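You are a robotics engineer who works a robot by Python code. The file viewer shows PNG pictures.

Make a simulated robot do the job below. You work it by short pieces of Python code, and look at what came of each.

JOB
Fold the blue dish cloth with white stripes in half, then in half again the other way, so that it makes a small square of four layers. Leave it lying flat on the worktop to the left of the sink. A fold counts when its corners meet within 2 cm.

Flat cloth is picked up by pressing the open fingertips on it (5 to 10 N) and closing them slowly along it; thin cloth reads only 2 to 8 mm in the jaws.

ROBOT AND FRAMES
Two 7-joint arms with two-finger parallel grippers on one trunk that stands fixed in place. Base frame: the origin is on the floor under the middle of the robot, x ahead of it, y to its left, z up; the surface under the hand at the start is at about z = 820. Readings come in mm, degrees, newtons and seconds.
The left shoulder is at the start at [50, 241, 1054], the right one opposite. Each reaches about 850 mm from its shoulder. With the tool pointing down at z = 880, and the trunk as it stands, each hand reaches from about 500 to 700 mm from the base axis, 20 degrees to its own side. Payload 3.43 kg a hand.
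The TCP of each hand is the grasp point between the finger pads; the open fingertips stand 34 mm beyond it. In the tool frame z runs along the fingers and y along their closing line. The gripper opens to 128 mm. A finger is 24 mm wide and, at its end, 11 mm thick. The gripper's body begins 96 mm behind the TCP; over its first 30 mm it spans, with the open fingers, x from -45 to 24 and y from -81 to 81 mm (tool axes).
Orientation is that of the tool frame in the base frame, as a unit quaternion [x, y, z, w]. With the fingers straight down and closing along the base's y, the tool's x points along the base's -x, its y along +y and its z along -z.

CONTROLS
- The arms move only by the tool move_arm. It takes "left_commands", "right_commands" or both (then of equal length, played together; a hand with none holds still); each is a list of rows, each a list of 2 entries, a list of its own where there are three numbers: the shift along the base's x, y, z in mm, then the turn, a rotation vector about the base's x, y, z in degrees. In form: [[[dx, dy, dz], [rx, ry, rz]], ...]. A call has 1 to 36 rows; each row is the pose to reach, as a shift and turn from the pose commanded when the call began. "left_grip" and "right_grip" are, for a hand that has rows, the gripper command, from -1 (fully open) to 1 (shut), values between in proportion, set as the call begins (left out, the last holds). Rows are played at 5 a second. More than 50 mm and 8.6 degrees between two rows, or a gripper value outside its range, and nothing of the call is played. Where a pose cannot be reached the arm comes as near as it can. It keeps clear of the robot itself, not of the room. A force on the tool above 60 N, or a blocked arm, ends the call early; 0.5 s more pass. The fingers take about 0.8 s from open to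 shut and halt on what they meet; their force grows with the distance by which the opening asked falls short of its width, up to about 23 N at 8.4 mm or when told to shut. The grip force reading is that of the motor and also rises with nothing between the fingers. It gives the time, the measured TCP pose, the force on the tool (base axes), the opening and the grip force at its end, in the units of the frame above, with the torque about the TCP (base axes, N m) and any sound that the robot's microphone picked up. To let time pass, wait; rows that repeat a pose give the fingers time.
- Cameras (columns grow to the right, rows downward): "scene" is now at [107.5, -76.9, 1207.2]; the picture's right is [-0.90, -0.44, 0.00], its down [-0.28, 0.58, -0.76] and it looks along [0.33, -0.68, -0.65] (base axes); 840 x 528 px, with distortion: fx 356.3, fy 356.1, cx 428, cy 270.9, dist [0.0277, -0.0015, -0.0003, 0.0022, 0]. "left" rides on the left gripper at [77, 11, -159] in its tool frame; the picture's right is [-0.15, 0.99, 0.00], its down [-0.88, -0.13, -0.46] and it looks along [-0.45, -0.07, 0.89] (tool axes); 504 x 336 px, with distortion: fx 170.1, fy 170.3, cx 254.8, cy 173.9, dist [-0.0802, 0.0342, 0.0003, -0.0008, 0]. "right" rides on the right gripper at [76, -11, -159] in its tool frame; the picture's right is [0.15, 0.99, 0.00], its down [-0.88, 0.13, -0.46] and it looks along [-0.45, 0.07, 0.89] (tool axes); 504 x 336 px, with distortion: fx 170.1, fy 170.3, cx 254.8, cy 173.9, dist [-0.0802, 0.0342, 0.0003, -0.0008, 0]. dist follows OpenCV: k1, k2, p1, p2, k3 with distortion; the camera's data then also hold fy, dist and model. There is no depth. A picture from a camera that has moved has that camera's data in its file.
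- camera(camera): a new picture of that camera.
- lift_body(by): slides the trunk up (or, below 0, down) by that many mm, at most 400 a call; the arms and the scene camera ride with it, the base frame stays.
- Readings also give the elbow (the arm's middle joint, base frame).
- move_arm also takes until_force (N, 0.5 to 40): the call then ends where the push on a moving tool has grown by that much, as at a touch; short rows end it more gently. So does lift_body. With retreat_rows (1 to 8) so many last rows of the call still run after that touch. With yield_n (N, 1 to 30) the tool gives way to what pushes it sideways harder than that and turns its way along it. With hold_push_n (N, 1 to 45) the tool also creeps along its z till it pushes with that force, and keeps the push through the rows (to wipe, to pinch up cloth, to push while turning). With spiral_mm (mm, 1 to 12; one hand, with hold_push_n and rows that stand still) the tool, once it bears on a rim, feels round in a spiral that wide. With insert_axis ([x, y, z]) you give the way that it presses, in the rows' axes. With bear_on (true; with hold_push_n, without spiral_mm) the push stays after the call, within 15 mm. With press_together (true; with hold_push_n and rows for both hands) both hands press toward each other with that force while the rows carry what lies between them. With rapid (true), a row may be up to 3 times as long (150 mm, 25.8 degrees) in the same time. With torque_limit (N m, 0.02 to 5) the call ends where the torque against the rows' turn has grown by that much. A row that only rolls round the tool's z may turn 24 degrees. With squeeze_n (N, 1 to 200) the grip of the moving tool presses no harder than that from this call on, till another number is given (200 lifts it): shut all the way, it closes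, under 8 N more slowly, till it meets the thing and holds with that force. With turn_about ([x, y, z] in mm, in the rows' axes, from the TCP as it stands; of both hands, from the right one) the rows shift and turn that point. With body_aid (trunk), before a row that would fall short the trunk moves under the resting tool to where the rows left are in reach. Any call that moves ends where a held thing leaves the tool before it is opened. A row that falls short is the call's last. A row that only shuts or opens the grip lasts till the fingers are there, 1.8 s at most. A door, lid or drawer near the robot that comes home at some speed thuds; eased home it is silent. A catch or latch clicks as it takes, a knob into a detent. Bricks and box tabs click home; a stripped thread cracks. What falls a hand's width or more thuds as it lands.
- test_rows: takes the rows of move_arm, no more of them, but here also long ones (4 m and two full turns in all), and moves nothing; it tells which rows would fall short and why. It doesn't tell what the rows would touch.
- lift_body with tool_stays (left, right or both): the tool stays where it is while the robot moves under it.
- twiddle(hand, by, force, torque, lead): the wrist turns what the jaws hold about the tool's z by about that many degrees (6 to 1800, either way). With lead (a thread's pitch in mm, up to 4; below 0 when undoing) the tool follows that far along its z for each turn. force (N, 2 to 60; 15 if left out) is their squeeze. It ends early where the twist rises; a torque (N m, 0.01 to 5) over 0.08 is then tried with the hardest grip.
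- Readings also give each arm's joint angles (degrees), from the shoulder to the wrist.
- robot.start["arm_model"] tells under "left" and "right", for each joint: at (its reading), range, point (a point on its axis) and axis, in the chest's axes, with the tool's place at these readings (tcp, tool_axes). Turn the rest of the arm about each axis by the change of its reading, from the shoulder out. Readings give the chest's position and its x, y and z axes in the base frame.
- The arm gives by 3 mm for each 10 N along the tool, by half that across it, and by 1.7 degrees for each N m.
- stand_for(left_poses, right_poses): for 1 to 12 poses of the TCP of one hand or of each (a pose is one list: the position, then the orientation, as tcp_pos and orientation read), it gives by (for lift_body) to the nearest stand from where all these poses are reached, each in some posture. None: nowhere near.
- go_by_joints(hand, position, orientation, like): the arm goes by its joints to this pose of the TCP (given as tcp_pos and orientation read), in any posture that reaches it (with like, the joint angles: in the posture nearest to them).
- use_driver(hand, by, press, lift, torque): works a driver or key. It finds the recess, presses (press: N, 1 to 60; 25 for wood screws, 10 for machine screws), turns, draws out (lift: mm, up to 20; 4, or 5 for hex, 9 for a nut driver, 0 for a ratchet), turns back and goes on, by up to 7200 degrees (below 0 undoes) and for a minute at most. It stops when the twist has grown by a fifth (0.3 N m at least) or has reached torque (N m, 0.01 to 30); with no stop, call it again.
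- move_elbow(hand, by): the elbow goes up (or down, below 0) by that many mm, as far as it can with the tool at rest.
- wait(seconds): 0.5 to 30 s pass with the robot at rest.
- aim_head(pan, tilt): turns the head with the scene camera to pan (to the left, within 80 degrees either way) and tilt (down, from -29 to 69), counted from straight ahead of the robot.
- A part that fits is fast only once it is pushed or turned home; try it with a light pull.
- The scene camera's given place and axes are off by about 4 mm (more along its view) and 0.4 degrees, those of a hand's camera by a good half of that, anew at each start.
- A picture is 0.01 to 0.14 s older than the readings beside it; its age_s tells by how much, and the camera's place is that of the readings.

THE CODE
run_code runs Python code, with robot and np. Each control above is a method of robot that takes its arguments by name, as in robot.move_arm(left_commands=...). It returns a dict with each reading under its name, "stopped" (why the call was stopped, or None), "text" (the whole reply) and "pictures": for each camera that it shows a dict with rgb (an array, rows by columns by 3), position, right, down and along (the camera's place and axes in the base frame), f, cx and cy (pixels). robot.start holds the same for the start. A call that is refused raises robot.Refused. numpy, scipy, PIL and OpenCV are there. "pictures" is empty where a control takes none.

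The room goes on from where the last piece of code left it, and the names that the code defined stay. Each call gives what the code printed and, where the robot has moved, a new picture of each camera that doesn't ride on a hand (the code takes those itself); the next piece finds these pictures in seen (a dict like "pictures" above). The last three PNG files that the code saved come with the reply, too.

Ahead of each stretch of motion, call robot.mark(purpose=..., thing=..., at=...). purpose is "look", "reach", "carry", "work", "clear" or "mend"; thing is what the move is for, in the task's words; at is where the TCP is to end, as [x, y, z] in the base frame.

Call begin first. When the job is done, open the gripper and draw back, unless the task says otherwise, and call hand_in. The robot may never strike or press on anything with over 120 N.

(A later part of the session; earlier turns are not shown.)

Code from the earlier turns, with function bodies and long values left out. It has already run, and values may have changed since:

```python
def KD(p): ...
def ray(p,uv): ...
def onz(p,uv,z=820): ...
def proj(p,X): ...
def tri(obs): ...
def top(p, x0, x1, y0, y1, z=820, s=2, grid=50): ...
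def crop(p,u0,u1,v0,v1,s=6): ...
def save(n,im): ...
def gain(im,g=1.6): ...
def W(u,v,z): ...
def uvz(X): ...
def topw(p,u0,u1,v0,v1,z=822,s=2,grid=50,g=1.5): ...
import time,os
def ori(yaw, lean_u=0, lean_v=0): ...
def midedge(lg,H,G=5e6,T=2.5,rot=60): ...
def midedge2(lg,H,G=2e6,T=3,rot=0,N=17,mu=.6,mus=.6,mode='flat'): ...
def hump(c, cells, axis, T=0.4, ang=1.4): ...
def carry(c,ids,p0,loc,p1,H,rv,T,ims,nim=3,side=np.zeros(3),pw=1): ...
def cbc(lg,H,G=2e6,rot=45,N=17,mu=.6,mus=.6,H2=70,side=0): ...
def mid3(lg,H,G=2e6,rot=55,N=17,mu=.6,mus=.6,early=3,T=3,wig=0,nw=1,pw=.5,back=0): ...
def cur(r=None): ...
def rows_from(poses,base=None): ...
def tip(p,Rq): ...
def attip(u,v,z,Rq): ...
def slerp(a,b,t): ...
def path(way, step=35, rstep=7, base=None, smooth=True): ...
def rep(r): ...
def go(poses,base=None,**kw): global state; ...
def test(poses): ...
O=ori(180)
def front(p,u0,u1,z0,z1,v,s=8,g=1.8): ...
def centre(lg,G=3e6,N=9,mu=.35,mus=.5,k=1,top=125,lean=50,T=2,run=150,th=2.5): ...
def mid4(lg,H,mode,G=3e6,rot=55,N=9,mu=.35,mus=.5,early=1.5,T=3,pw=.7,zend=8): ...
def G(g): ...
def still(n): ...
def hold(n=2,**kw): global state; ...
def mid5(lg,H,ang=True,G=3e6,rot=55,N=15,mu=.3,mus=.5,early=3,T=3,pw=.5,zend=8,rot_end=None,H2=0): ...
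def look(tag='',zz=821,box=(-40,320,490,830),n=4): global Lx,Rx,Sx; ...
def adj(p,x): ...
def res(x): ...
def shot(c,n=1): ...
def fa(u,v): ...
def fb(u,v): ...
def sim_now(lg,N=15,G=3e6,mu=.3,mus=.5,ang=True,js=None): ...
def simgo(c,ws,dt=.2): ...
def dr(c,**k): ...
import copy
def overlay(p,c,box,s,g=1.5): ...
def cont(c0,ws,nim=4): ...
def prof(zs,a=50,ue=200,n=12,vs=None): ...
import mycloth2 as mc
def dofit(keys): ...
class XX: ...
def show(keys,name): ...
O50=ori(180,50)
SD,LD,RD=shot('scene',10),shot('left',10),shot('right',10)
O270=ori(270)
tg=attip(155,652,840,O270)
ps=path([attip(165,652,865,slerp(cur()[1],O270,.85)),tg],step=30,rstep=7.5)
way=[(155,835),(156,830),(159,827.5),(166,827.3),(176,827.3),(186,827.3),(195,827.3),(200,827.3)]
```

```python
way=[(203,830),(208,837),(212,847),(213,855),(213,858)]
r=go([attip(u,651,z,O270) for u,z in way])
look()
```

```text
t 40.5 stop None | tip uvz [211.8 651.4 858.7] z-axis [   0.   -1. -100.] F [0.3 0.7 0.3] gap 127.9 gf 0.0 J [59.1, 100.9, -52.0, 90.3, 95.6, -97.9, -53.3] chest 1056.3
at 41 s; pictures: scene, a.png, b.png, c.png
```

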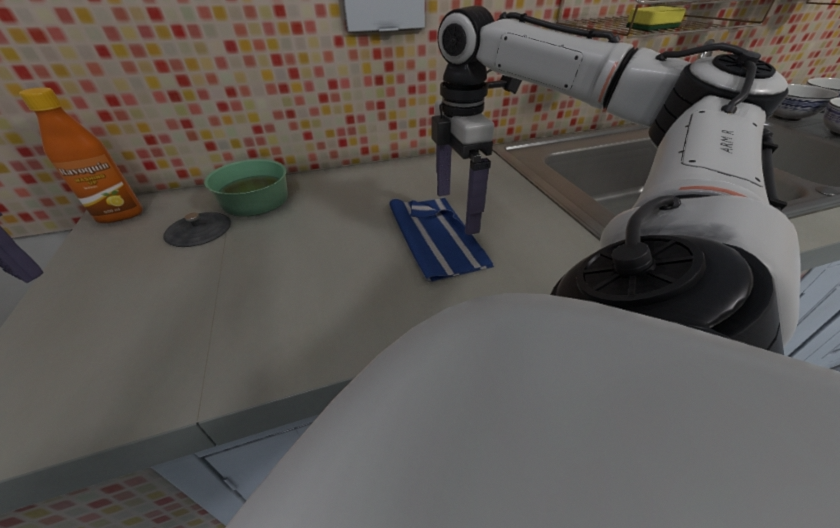

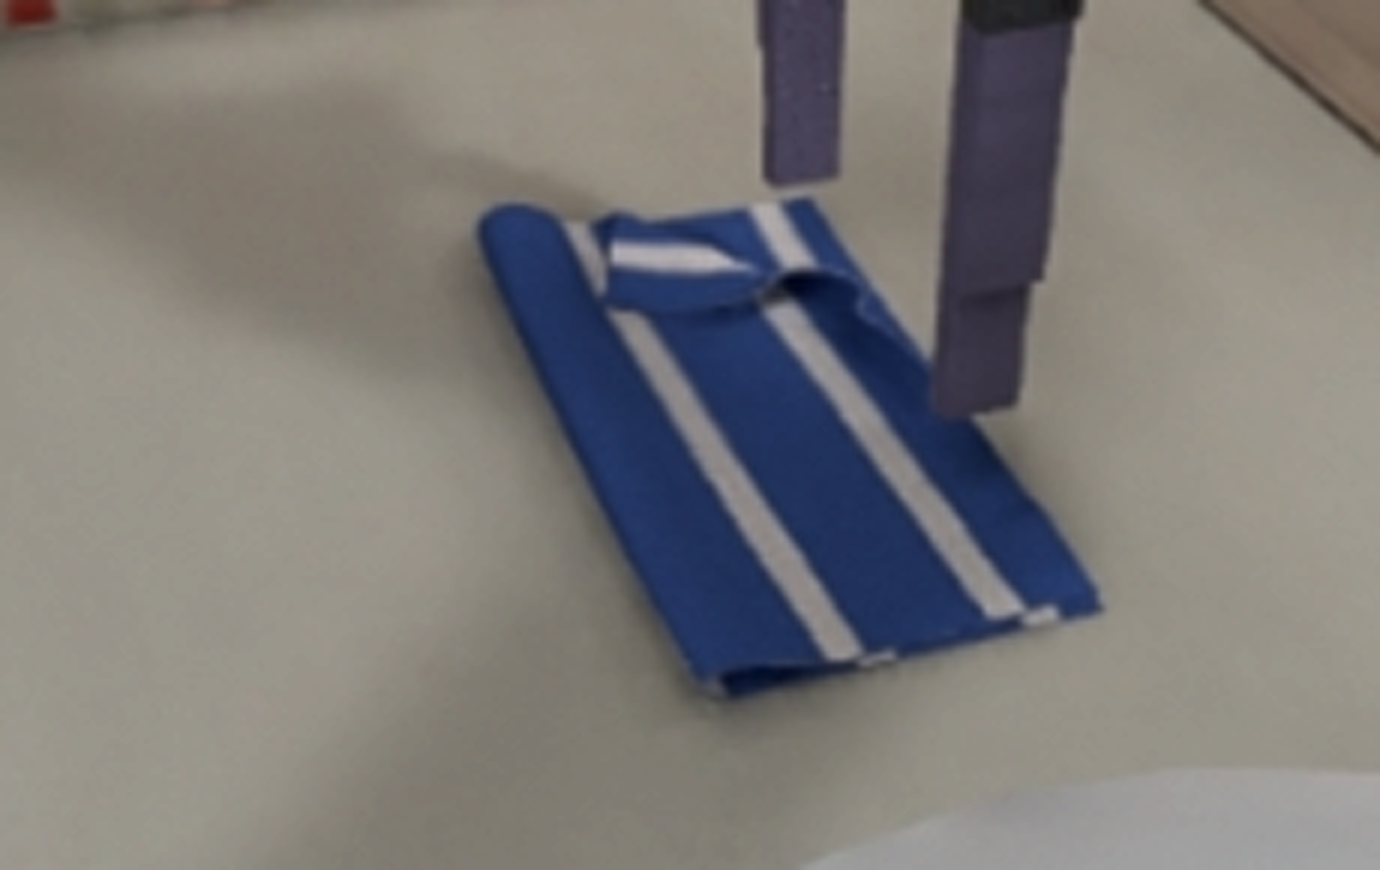

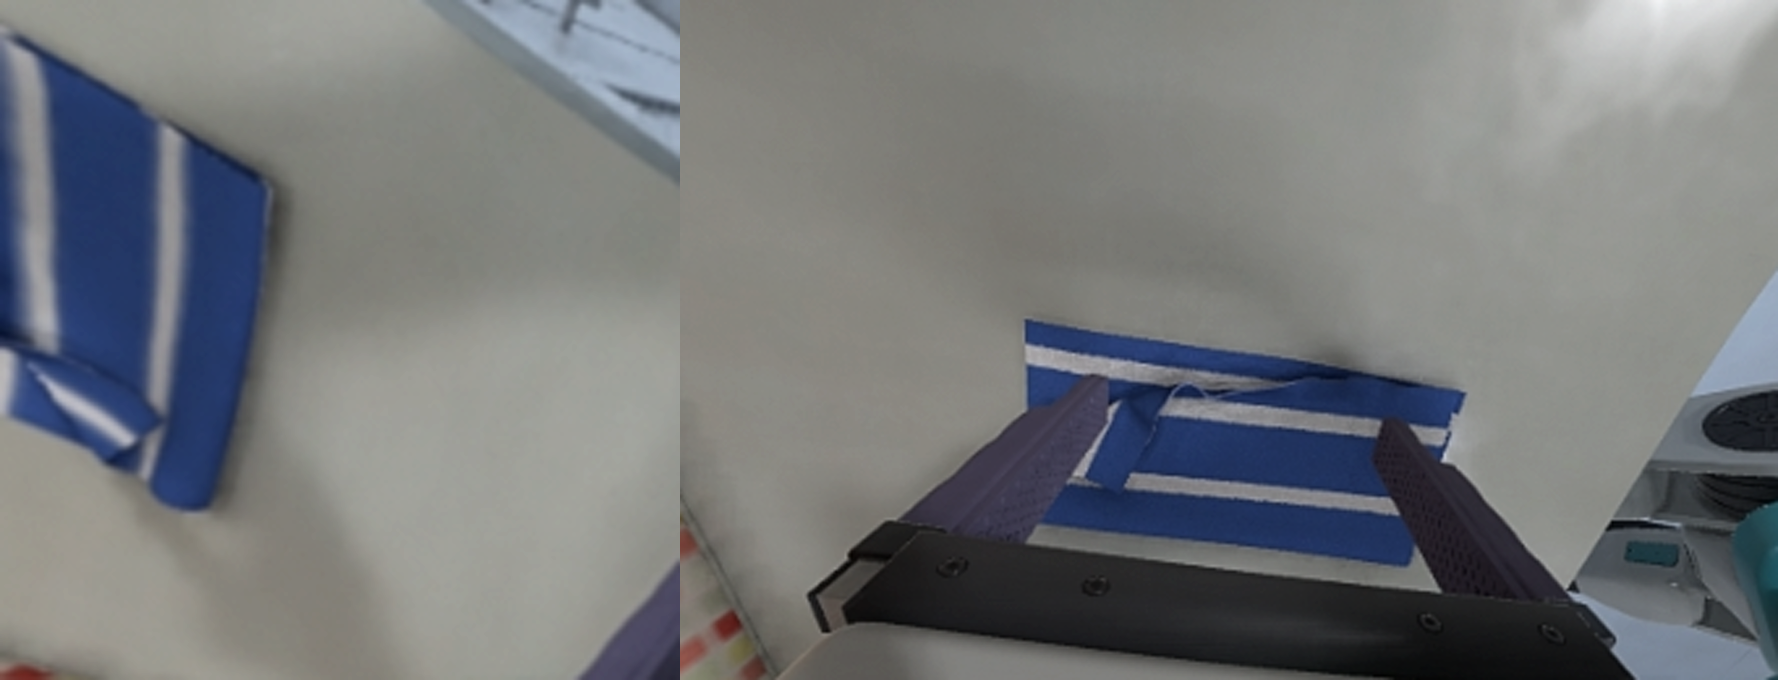

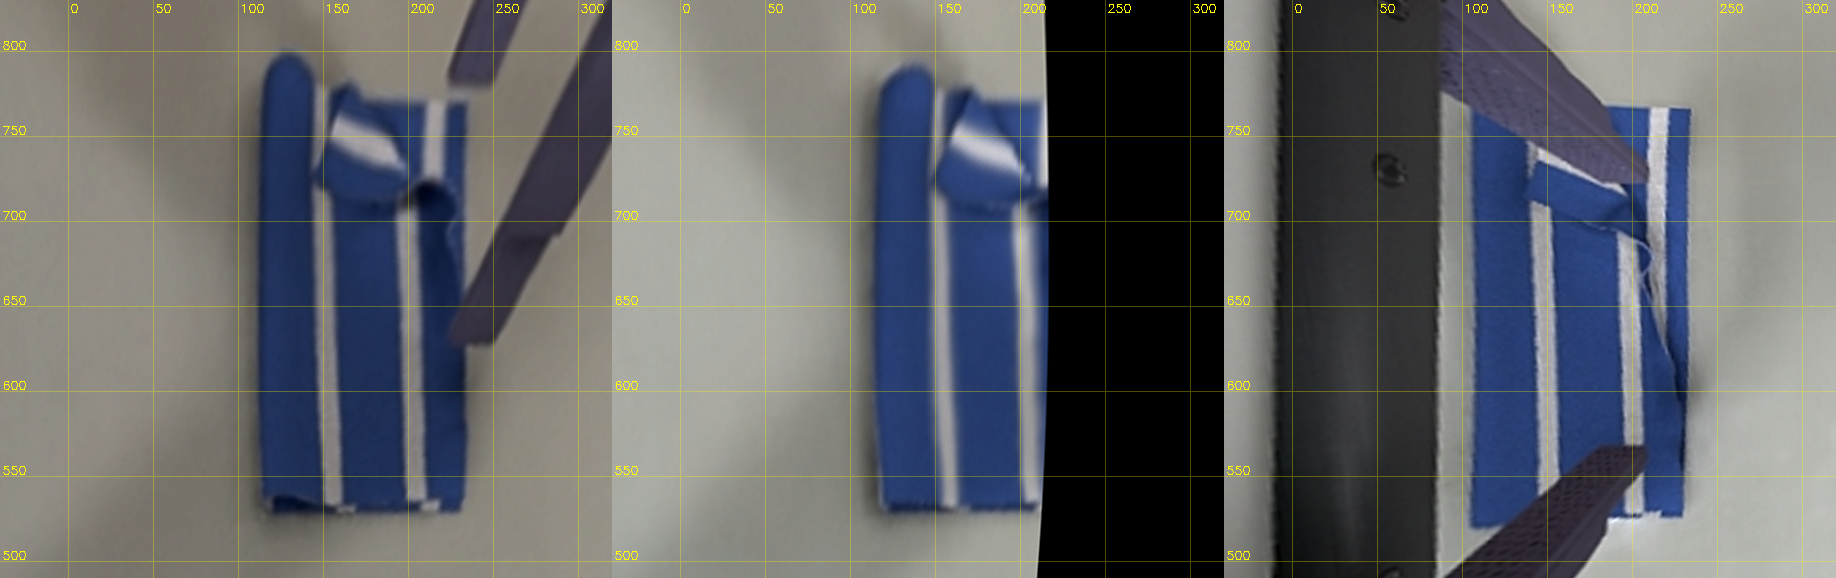

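```python
robot.mark(purpose='mend',thing='blue dish cloth with white stripes',at=[float(a) for a in attip(232,692,850,O270)[0]])
way=[(200,648,858),(178,642,853),(160,638,845),(154,637,836),(154,638,830),(156,640,827.5),(162,644,827),(171,650,827),(181,657,827),(191,663,827),(201,670,827),(211,676,827),(219,682,827),(226,686,829),(231,690,836),(233,691,847),(233,691,853)]
r=go([attip(u,v,z,O270) for u,v,z in way])
look()
```

```text
t 44.3 stop None | tip uvz [235.  690.2 854.6] z-axis [   0.    0. -100.] F [-0.4  0.3 -0.1] gap 127.9 gf 0.1 J [57.3, 95.5, -48.3, 78.1, 90.9, -99.6, -61.3] chest 1056.3
at 44 s; pictures: scene, a.png, b.png, c.png
```

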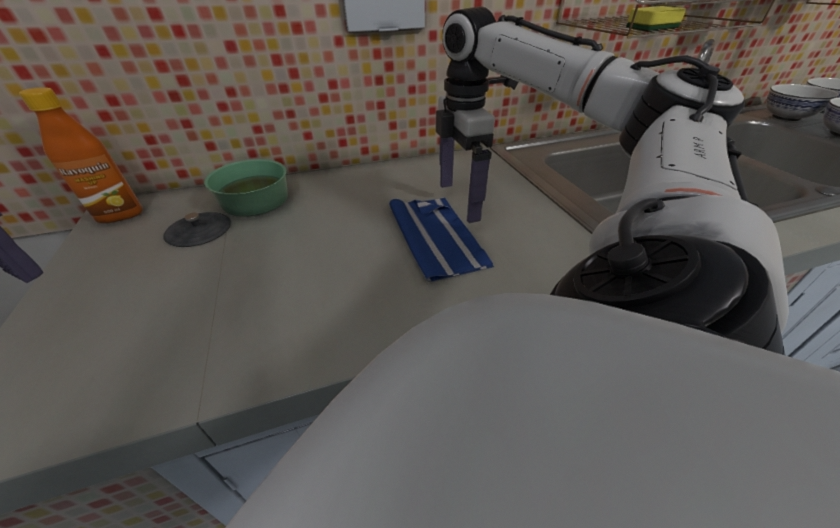

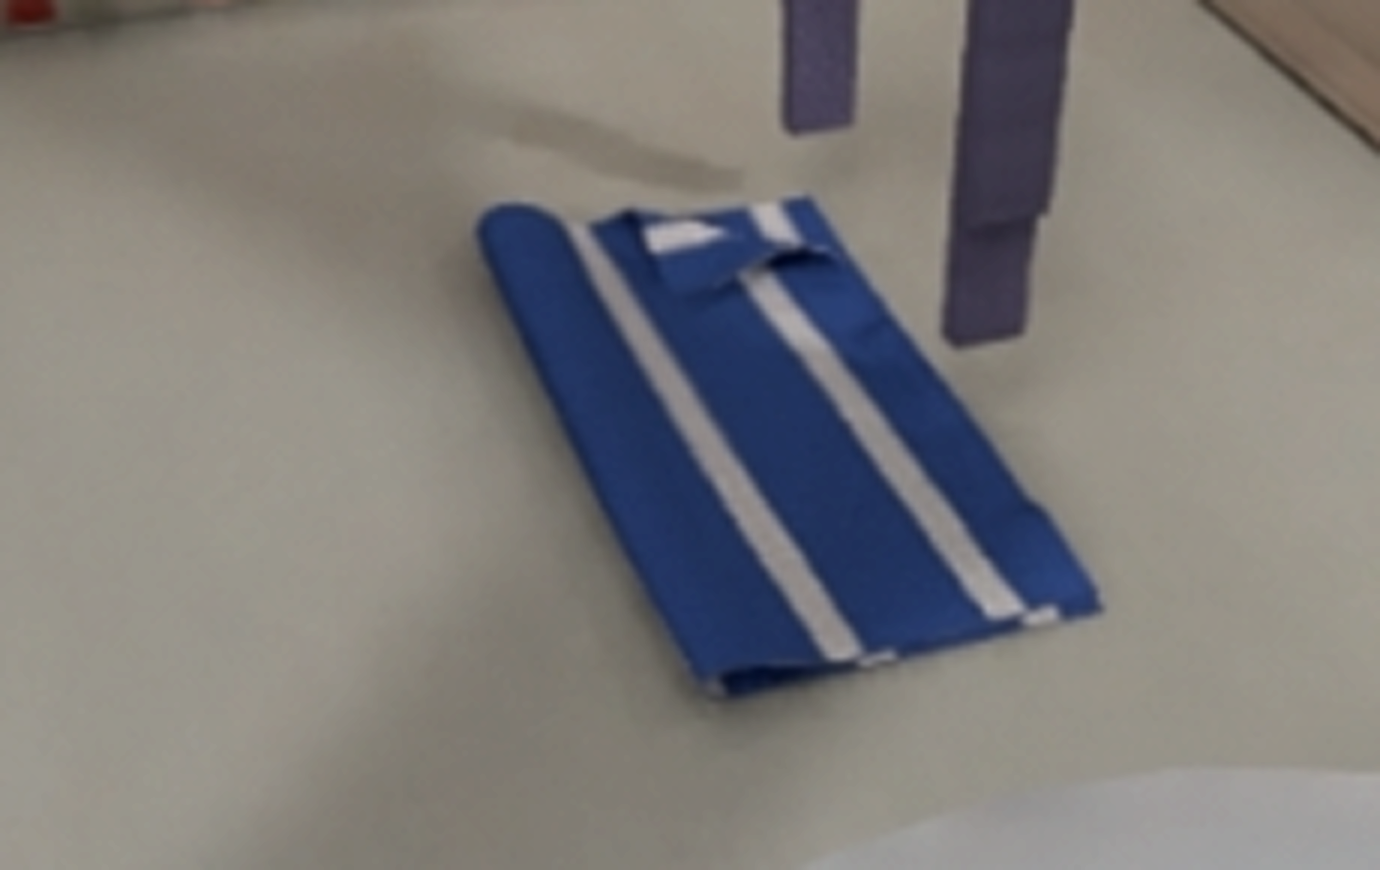

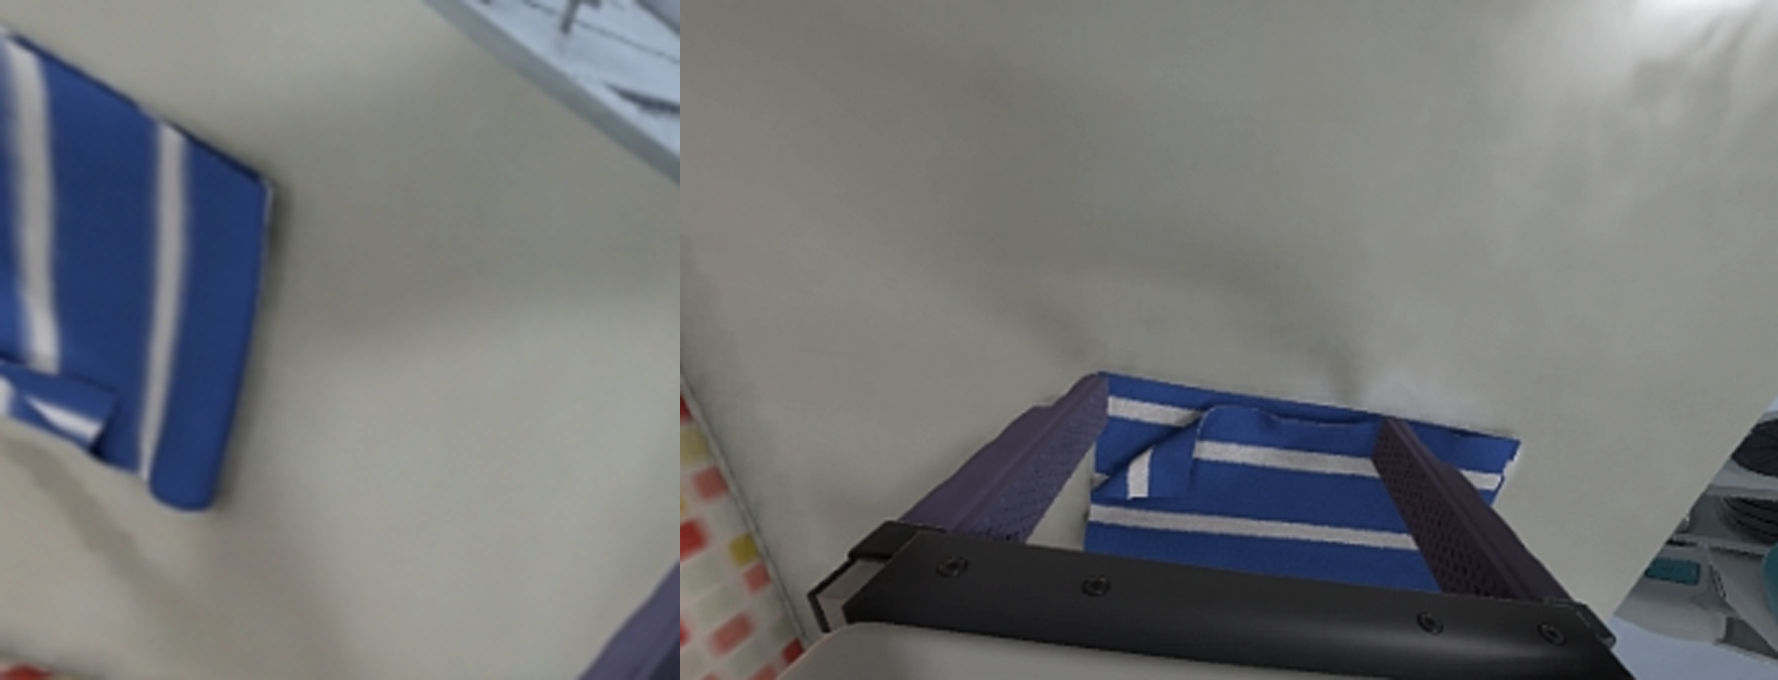

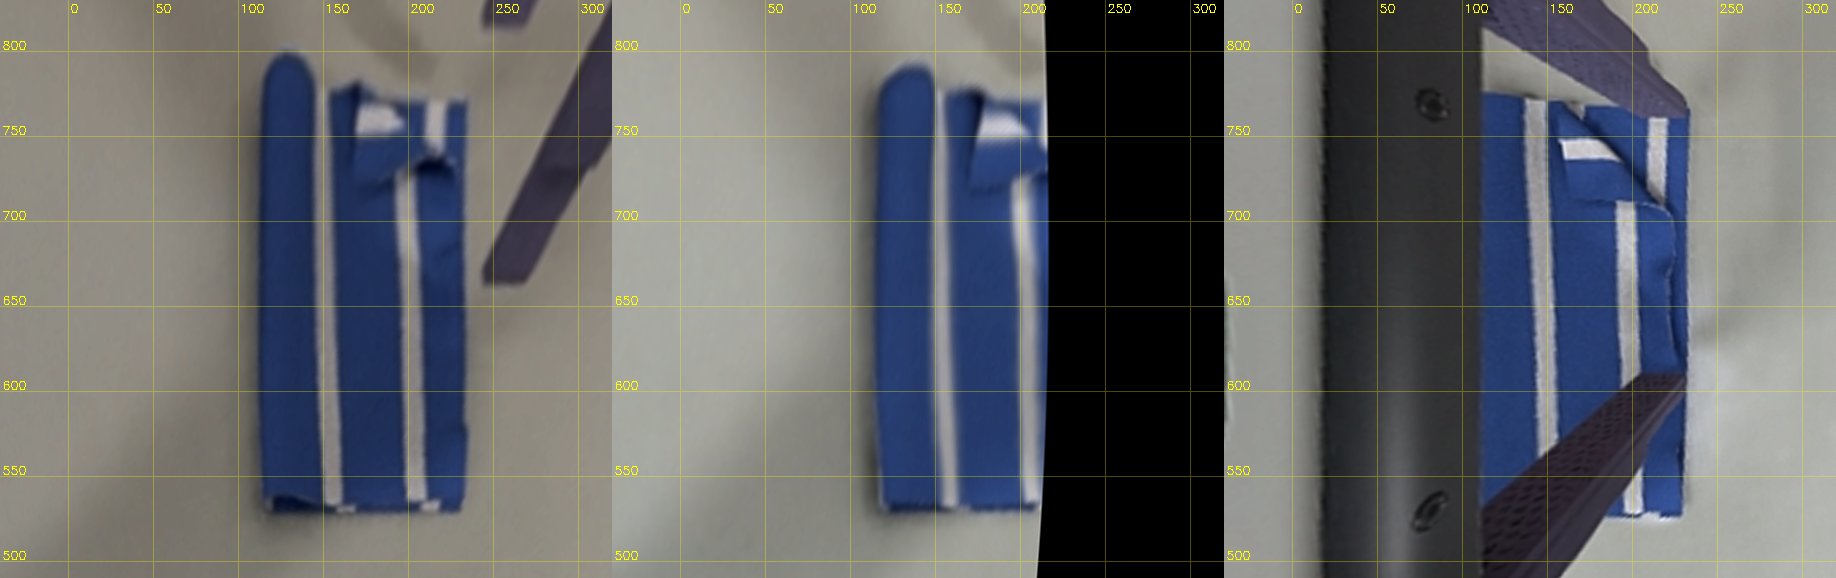

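```python
SE,LE,RE=shot('scene',10),shot('left',10),shot('right',10)
save('a.png',np.hstack([gain(crop(SE,400,460,190,230,15),2.0),gain(crop(RE,185,255,135,205,60/7*1.0),1.8)[:600]]))
save('b.png',np.hstack([topw(p,130,250,670,800,z=824,s=5,grid=10,g=1.9) for p in (SE,LE,RE)]))
```

```text
at 44 s; pictures: a.png, b.png
```

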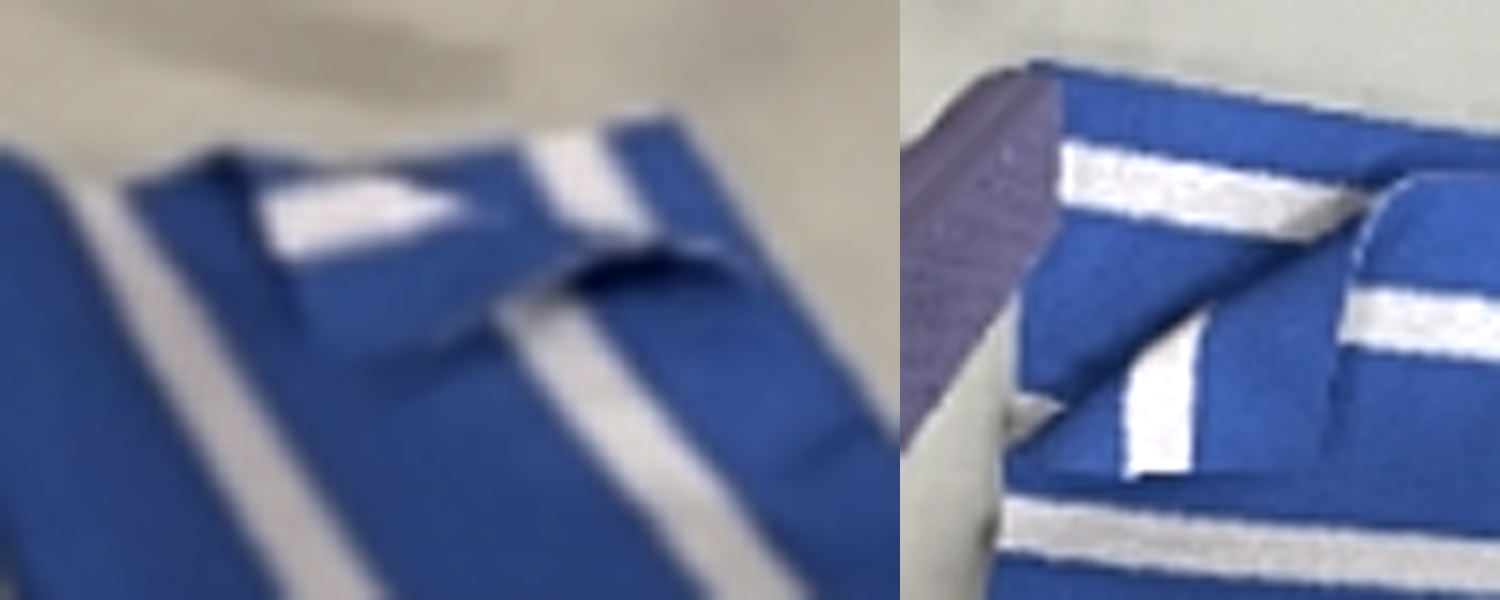

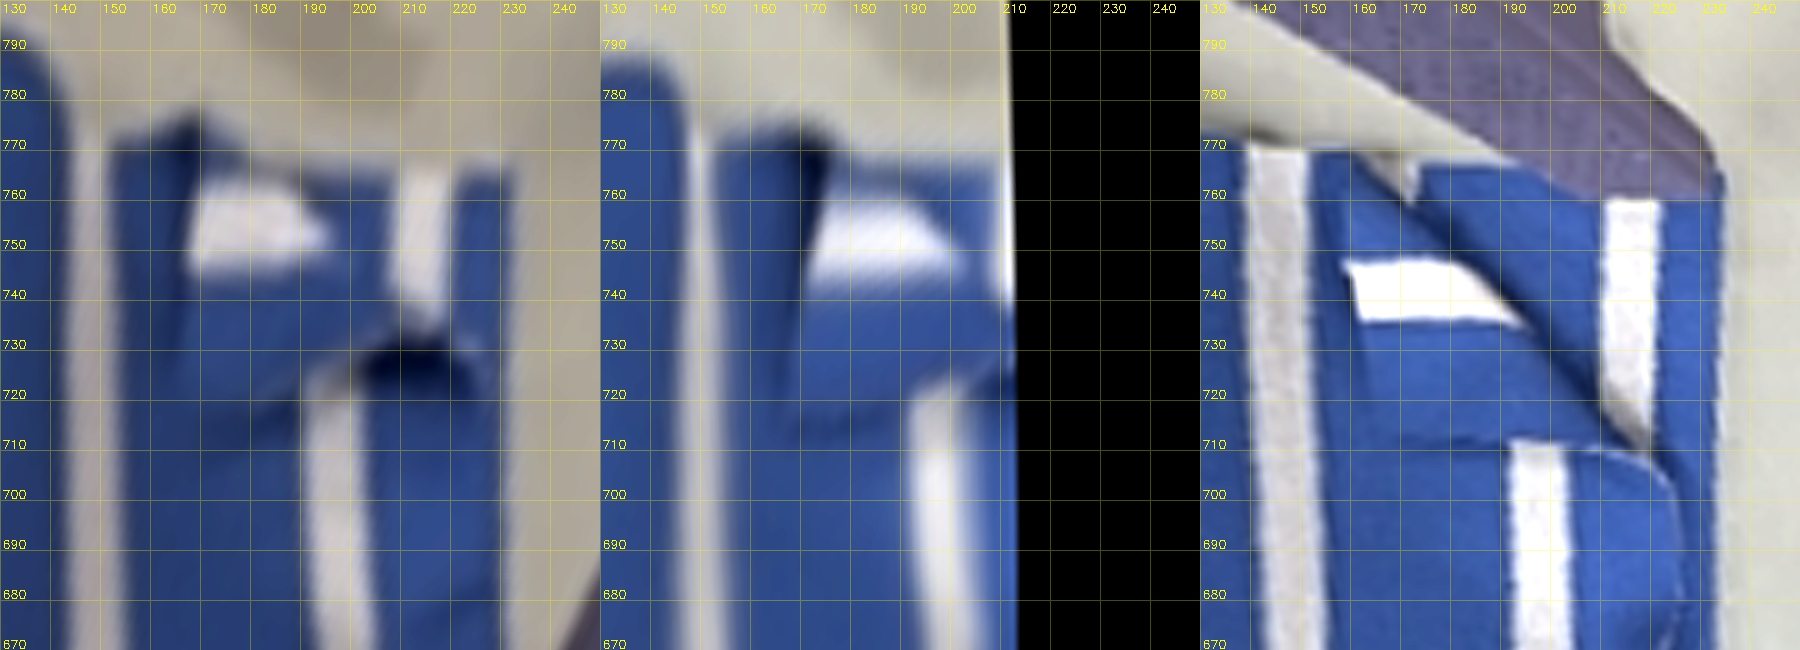

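```python
O3=ori(270,0,3)
robot.mark(purpose='mend',thing='blue dish cloth with white stripes',at=[float(a) for a in attip(214,722,850,O3)[0]])
way=[(228,676,856),(215,650,853),(204,629,846),(200,621,837),(200,622,831.5),(200,627,830),(201,636,829.8),(203,647,829.8),(205,658,829.8),(207,669,829.8),(209,680,829.8),(211,691,829.8),(212,702,829.8),(213,712,831),(214,719,838),(214,722,848),(214,722,852)]
r=go([attip(u,v,z,O3) for u,v,z in way])
look()
```

```text
t 48.1 stop None | tip uvz [212.8 721.9 852.1] z-axis [   0.   -5. -100.] F [ 0.3 -0.4  0.9] gap 127.9 gf 0.1 J [67.1, 82.1, -48.0, 63.2, 79.5, -108.5, -66.3] chest 1055.2
at 48 s; pictures: scene, a.png, b.png, c.png
```

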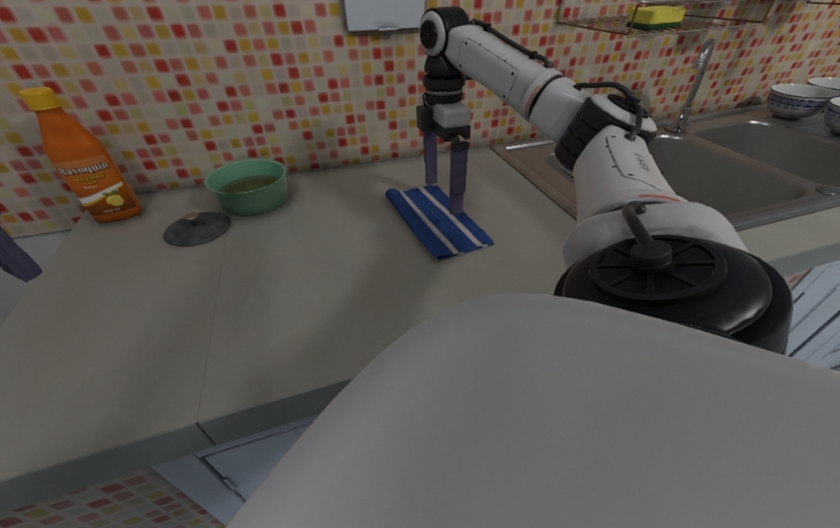

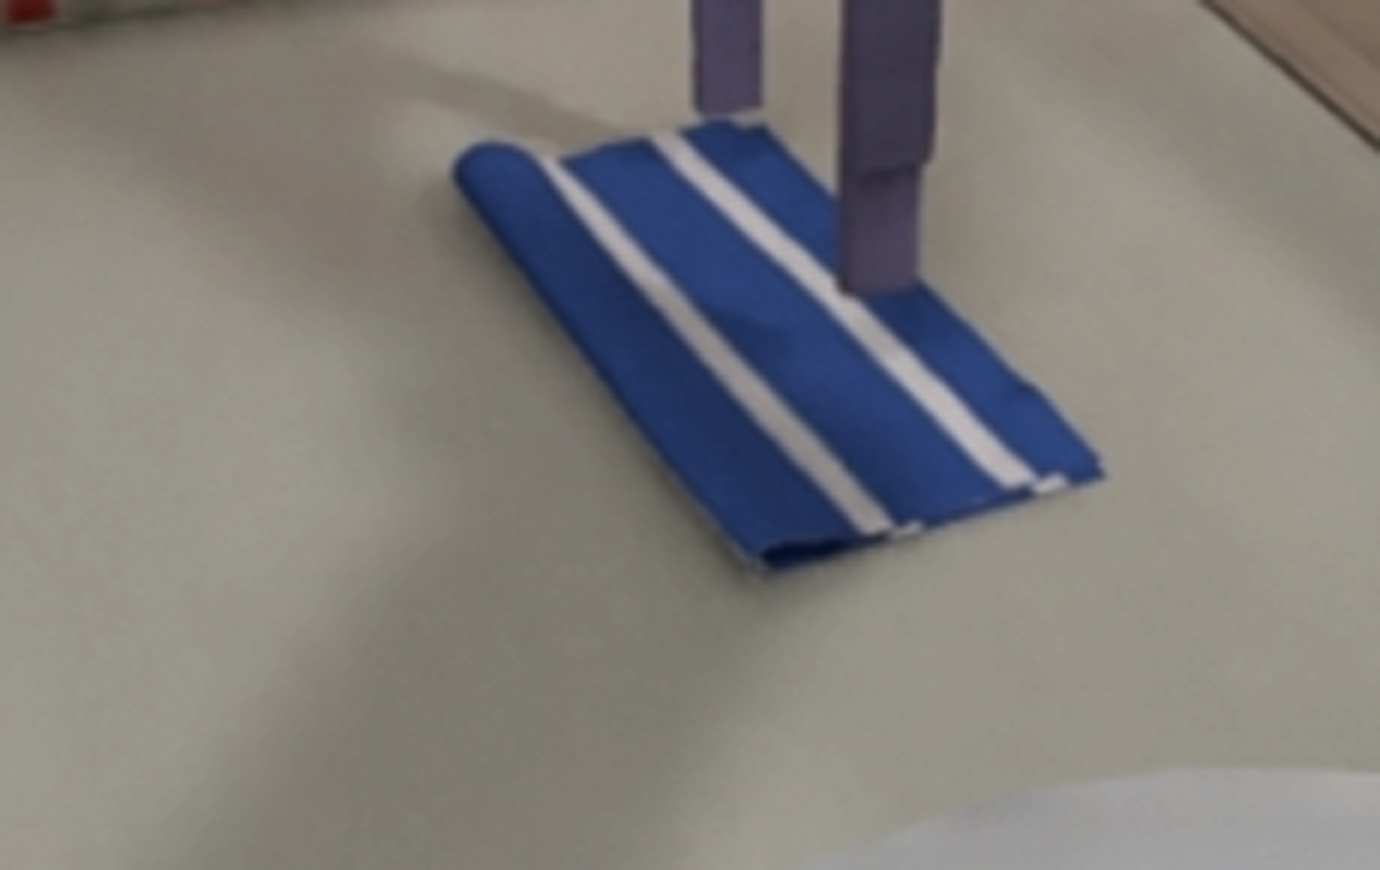

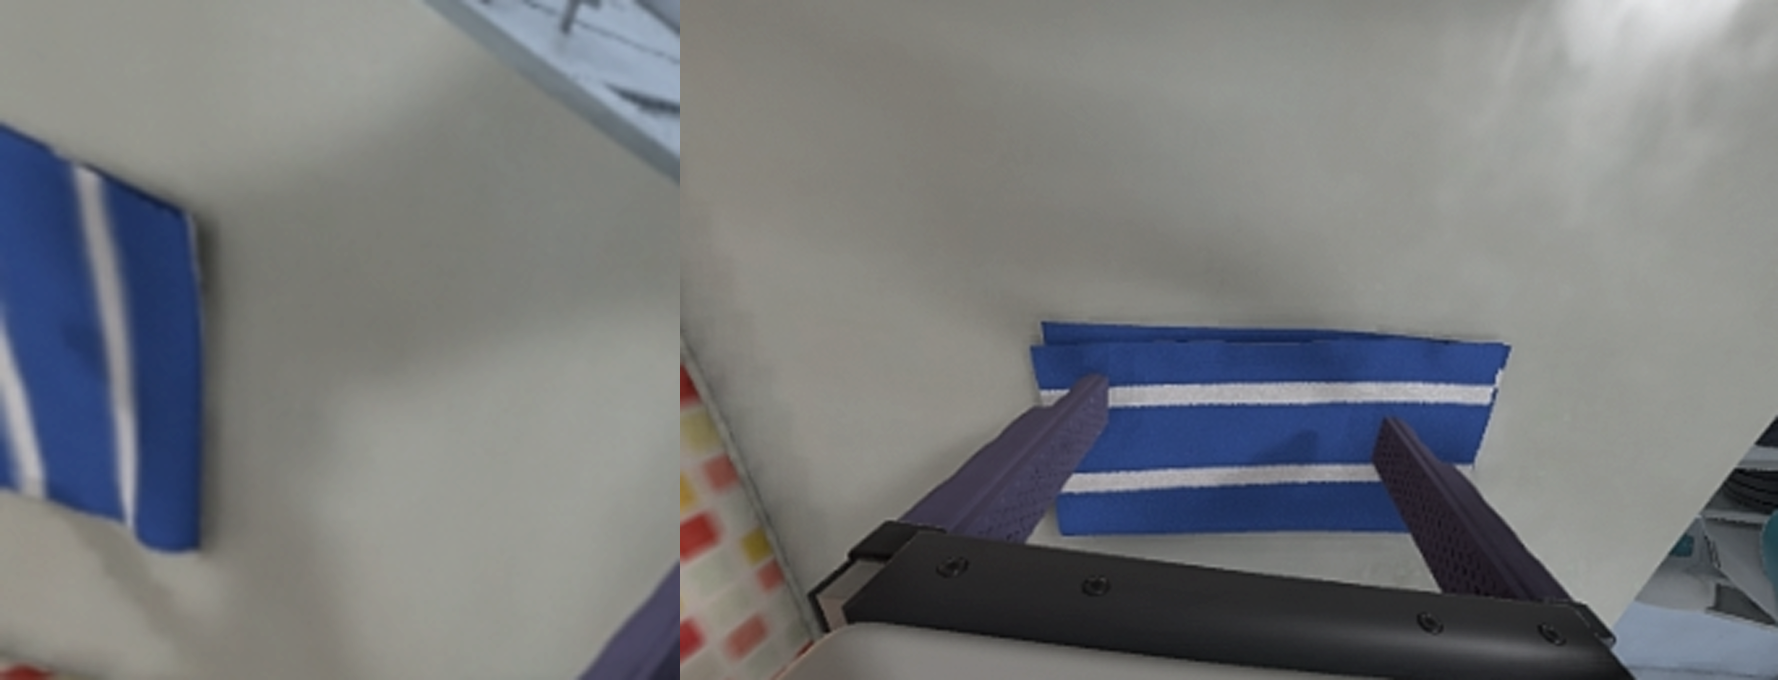

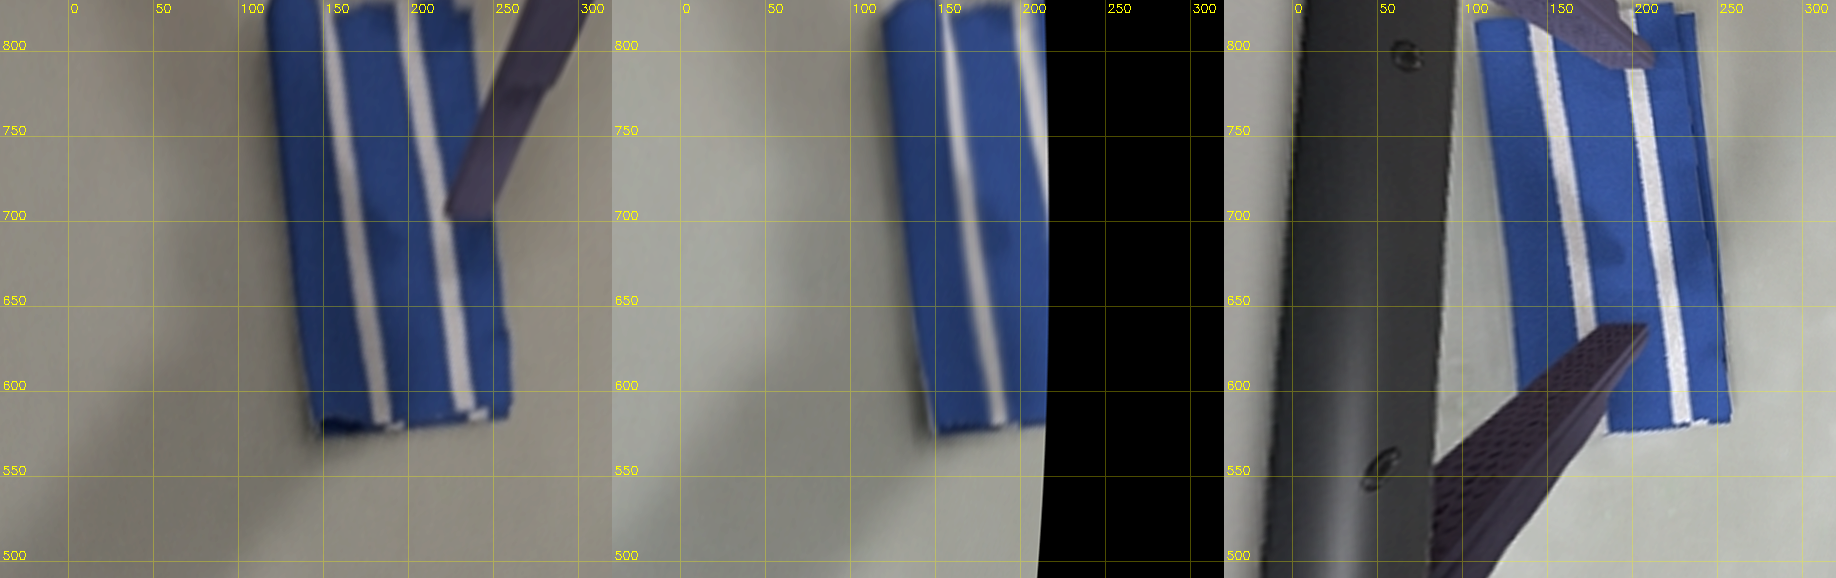

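```python
def strip(lg=12,G=1e7,mus=.6,mu=.3,ang=True,N=27):
    c=mc.Cloth(N=N,lg=lg,G=G,mu=mu,mus=mus,th=1.6);c.ANG=ang;h=c.h;m=N//2
    J=np.arange(N);d=abs(J-m);y=np.where(d==0,0,(d-1)*h+h*.8);z=np.where(J<m,0,np.where(J==m,5.,np.maximum(1.8,11-1.8*(d-1))))
    c.x[:,:,1]=(m*h-y)[None,:];c.x[:,:,2]=z[None,:];c.move(None,None,.3);return c
def pinch2(c,i0=0,k=2,jc=6,shift=True):
    h=c.h;N=c.N;js=[jc-1,jc,jc+1];jt=[N-1-j for j in js]
    ii=np.arange(i0,i0+2*k+1);ids=np.array([c.idx(i,j) for i in ii for j in js+jt]);X0=c.x.reshape(-1,3)[ids].copy()
    I=np.repeat(ii-i0-k,6);topl=np.tile([0,0,0,1,1,1],len(ii));xe=(i0+k)*h-(4 if i0==0 else 0)
    def shp(t):
        g=2*k*h*(1-t)+2*t;X=X0.copy();a=np.arccos(g/(2*k*h));xc=(i0+k)*h+(xe-(i0+k)*h)*t
        X[:,0]=xc+I*h*np.cos(a)+topl*1.6*np.sign(I)*np.sin(a);X[:,2]=(k-abs(I))*h*np.sin(a)+topl*1.6+(X0[:,2]-topl*1.6)*max(0,1-5*t);return X
    c.move(ids,shp,.8);yc=X0[:,1].mean();c.loc=shp(1)-[xe,yc,0];c.ids=ids;c.pose=np.array([xe,yc,0,0]);return c
def D2(c,cx=121): return c.draw(25,-15,W=230,sc=.8,c=(cx,60,25))
def runfold(c0,ws,nim=4):
    c=copy.deepcopy(c0);ims=[]
    for part in np.array_split(np.array(ws),nim):
        mc.simgo(c,part);ims.append(D2(c))
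    c.move(None,None,.6);ims+= [D2(c),c.draw(W=230,sc=.8,c=(121,60,0))]
    return c,np.hstack(ims)
def arc(c,H,xe=204,n=12,lean=50,early=2.5,pw=.6):
    t=np.linspace(0,1,n+1)[1:];s=(1-np.cos(np.pi*t))/2;x0,y0=c.pose[:2]
    return [(x0+(xe-x0)*a,y0,H*max(0,np.sin(np.pi*b))**pw+14*b,lean*min(1,b*early)) for a,b in zip(s,t)]
t=time.time();s0=strip();s1=pinch2(copy.deepcopy(s0));rows=[]
for H in (12,40,70,95):
    c,im=runfold(s1,arc(s1,H));rows.append(im);print(H,c.corners().round().tolist(),c.x[[0,-1],13].round().tolist(),round(time.time()-t))
save('m6.png',np.vstack(rows))
```

```text
12 [[247.0, 3.0, 2.0], [223.0, 1.0, 0.0], [229.0, 4.0, 0.0], [247.0, 3.0, 0.0]] [[245.0, 124.0, 3.0], [225.0, 122.0, 0.0]] 33
40 [[246.0, 2.0, 1.0], [223.0, 1.0, 0.0], [225.0, 3.0, 0.0], [249.0, 2.0, 0.0]] [[247.0, 122.0, 5.0], [224.0, 122.0, 0.0]] 55
70 [[247.0, -1.0, 1.0], [214.0, 1.0, 0.0], [216.0, 2.0, 4.0], [251.0, 0.0, 0.0]] [[250.0, 120.0, 4.0], [215.0, 122.0, 2.0]] 75
95 [[243.0, -7.0, 13.0], [204.0, 1.0, 0.0], [206.0, 2.0, 0.0], [244.0, -1.0, 17.0]] [[210.0, 103.0, 26.0], [204.0, 121.0, 3.0]] 93
at 48 s; pictures: m6.png
```

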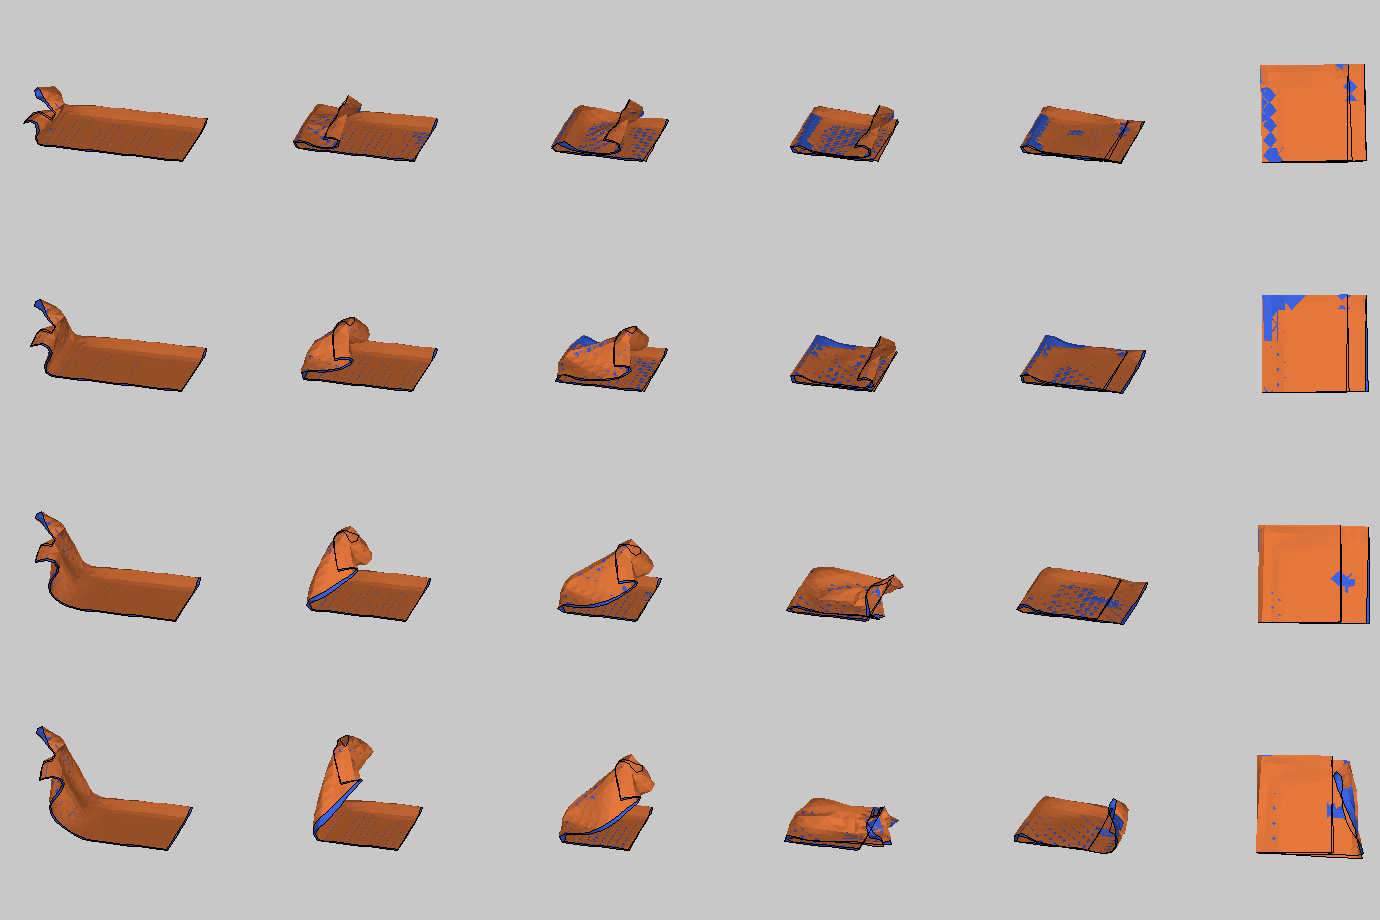

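```python
O276=ori(276)
test([attip(187,700,840,O276),attip(187,700,822,O276),attip(137,672,822,ori(228)),attip(88,645,822,O),attip(-20,645,840,O),attip(-20,645,821,O),attip(30,645,845,ori(180,40)),attip(170,645,838,O50)])
tg=attip(187.5,700,824,O276)
robot.mark(purpose='reach',thing='blue dish cloth with white stripes',at=[float(a) for a in tg[0]])
r=go([attip(207,717,851,slerp(O3,O276,.25)),attip(196,707,846,slerp(O3,O276,.7)),attip(189,701,838,O276),attip(187.5,700,832,O276)])
p,Rq=cur()
r=go([(attip(187.5,700,z,O276)) for z in (829,826,824,822,820)],until_force=2.5)
Rx=shot('right',4);Sx=shot('scene',4)
save('c.png',np.hstack([topw(p,60,320,550,860,z=823,s=2.2) for p in (Sx,Rx)]))
```

```text
every row is in reach
t 49.2 stop None | tip uvz [188.1 699.6 830.9] z-axis [  -0.   -1. -100.] F [ 0.2 -1.1 -0.1] gap 127.9 gf 0.0 J [60.1, 88.8, -50.6, 77.8, 87.5, -99.3, -62.3] chest 1055.2
t 50.9 stop stopped in row 5 (right hand): the force on the tool changed by as much as was asked; the commanded pose now lies on the row's line, as far along as the tool got | tip uvz [188.6 700.9 822.3] z-axis [   0.    0. -100.] F [0.8 0.1 1.6] gap 127.9 gf 0.1 J [59.0, 89.1, -51.3, 78.3, 87.8, -97.3, -62.0] chest 1055.2
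at 51 s; pictures: scene, c.png
```

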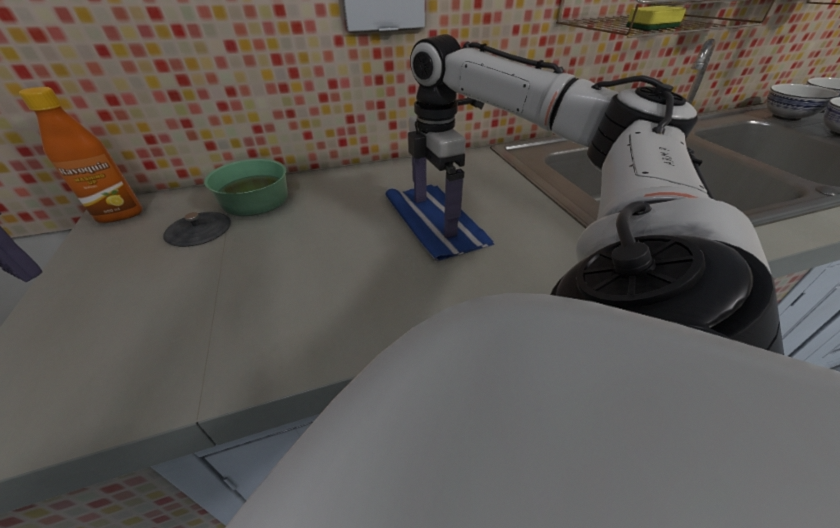

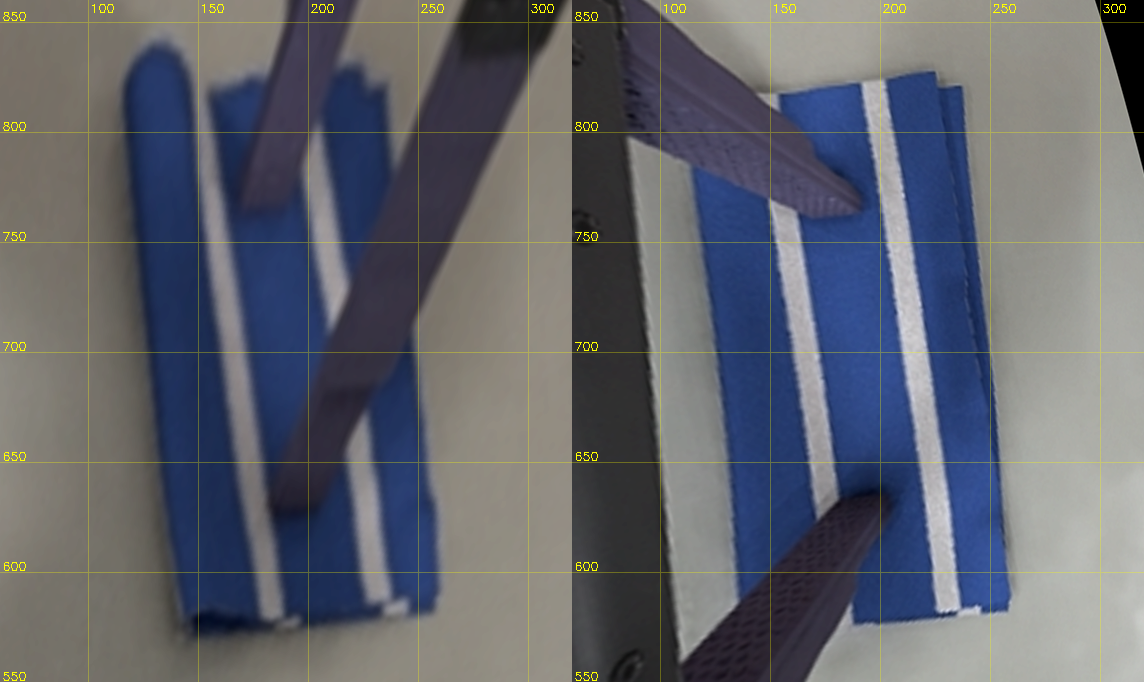

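```python
p,Rq=cur();z0=tip(p,Rq)[2]
robot.mark(purpose='work',thing='blue dish cloth with white stripes',at=[float(a) for a in attip(88,645,z0,O)[0]])
n=18;tt=np.linspace(0,1,n+1)[1:];ss=tt-np.sin(2*np.pi*tt)/(2*np.pi)*.6
ps=[attip(188.6,700.9,z0,O276)]*2+[attip(188.6+(88-188.6)*s,700.9+(645-700.9)*s,z0,ori(276-96*s)) for s in ss]
print(np.diff(ss).max()*96)
r=go(ps,hold_push_n=5)
look(box=(-70,260,530,770),zz=823)
```

```text
8.468743048696588
t 55.3 stop None | tip uvz [ 88.3 644.3 822.9] z-axis [   0.    0. -100.] F [1.3 0.2 6.1] gap 127.9 gf 0.0 J [57.8, 83.5, -47.9, 94.8, 87.1, -100.1, 54.7] chest 1055.3
at 55 s; pictures: scene, a.png, b.png, c.png
```

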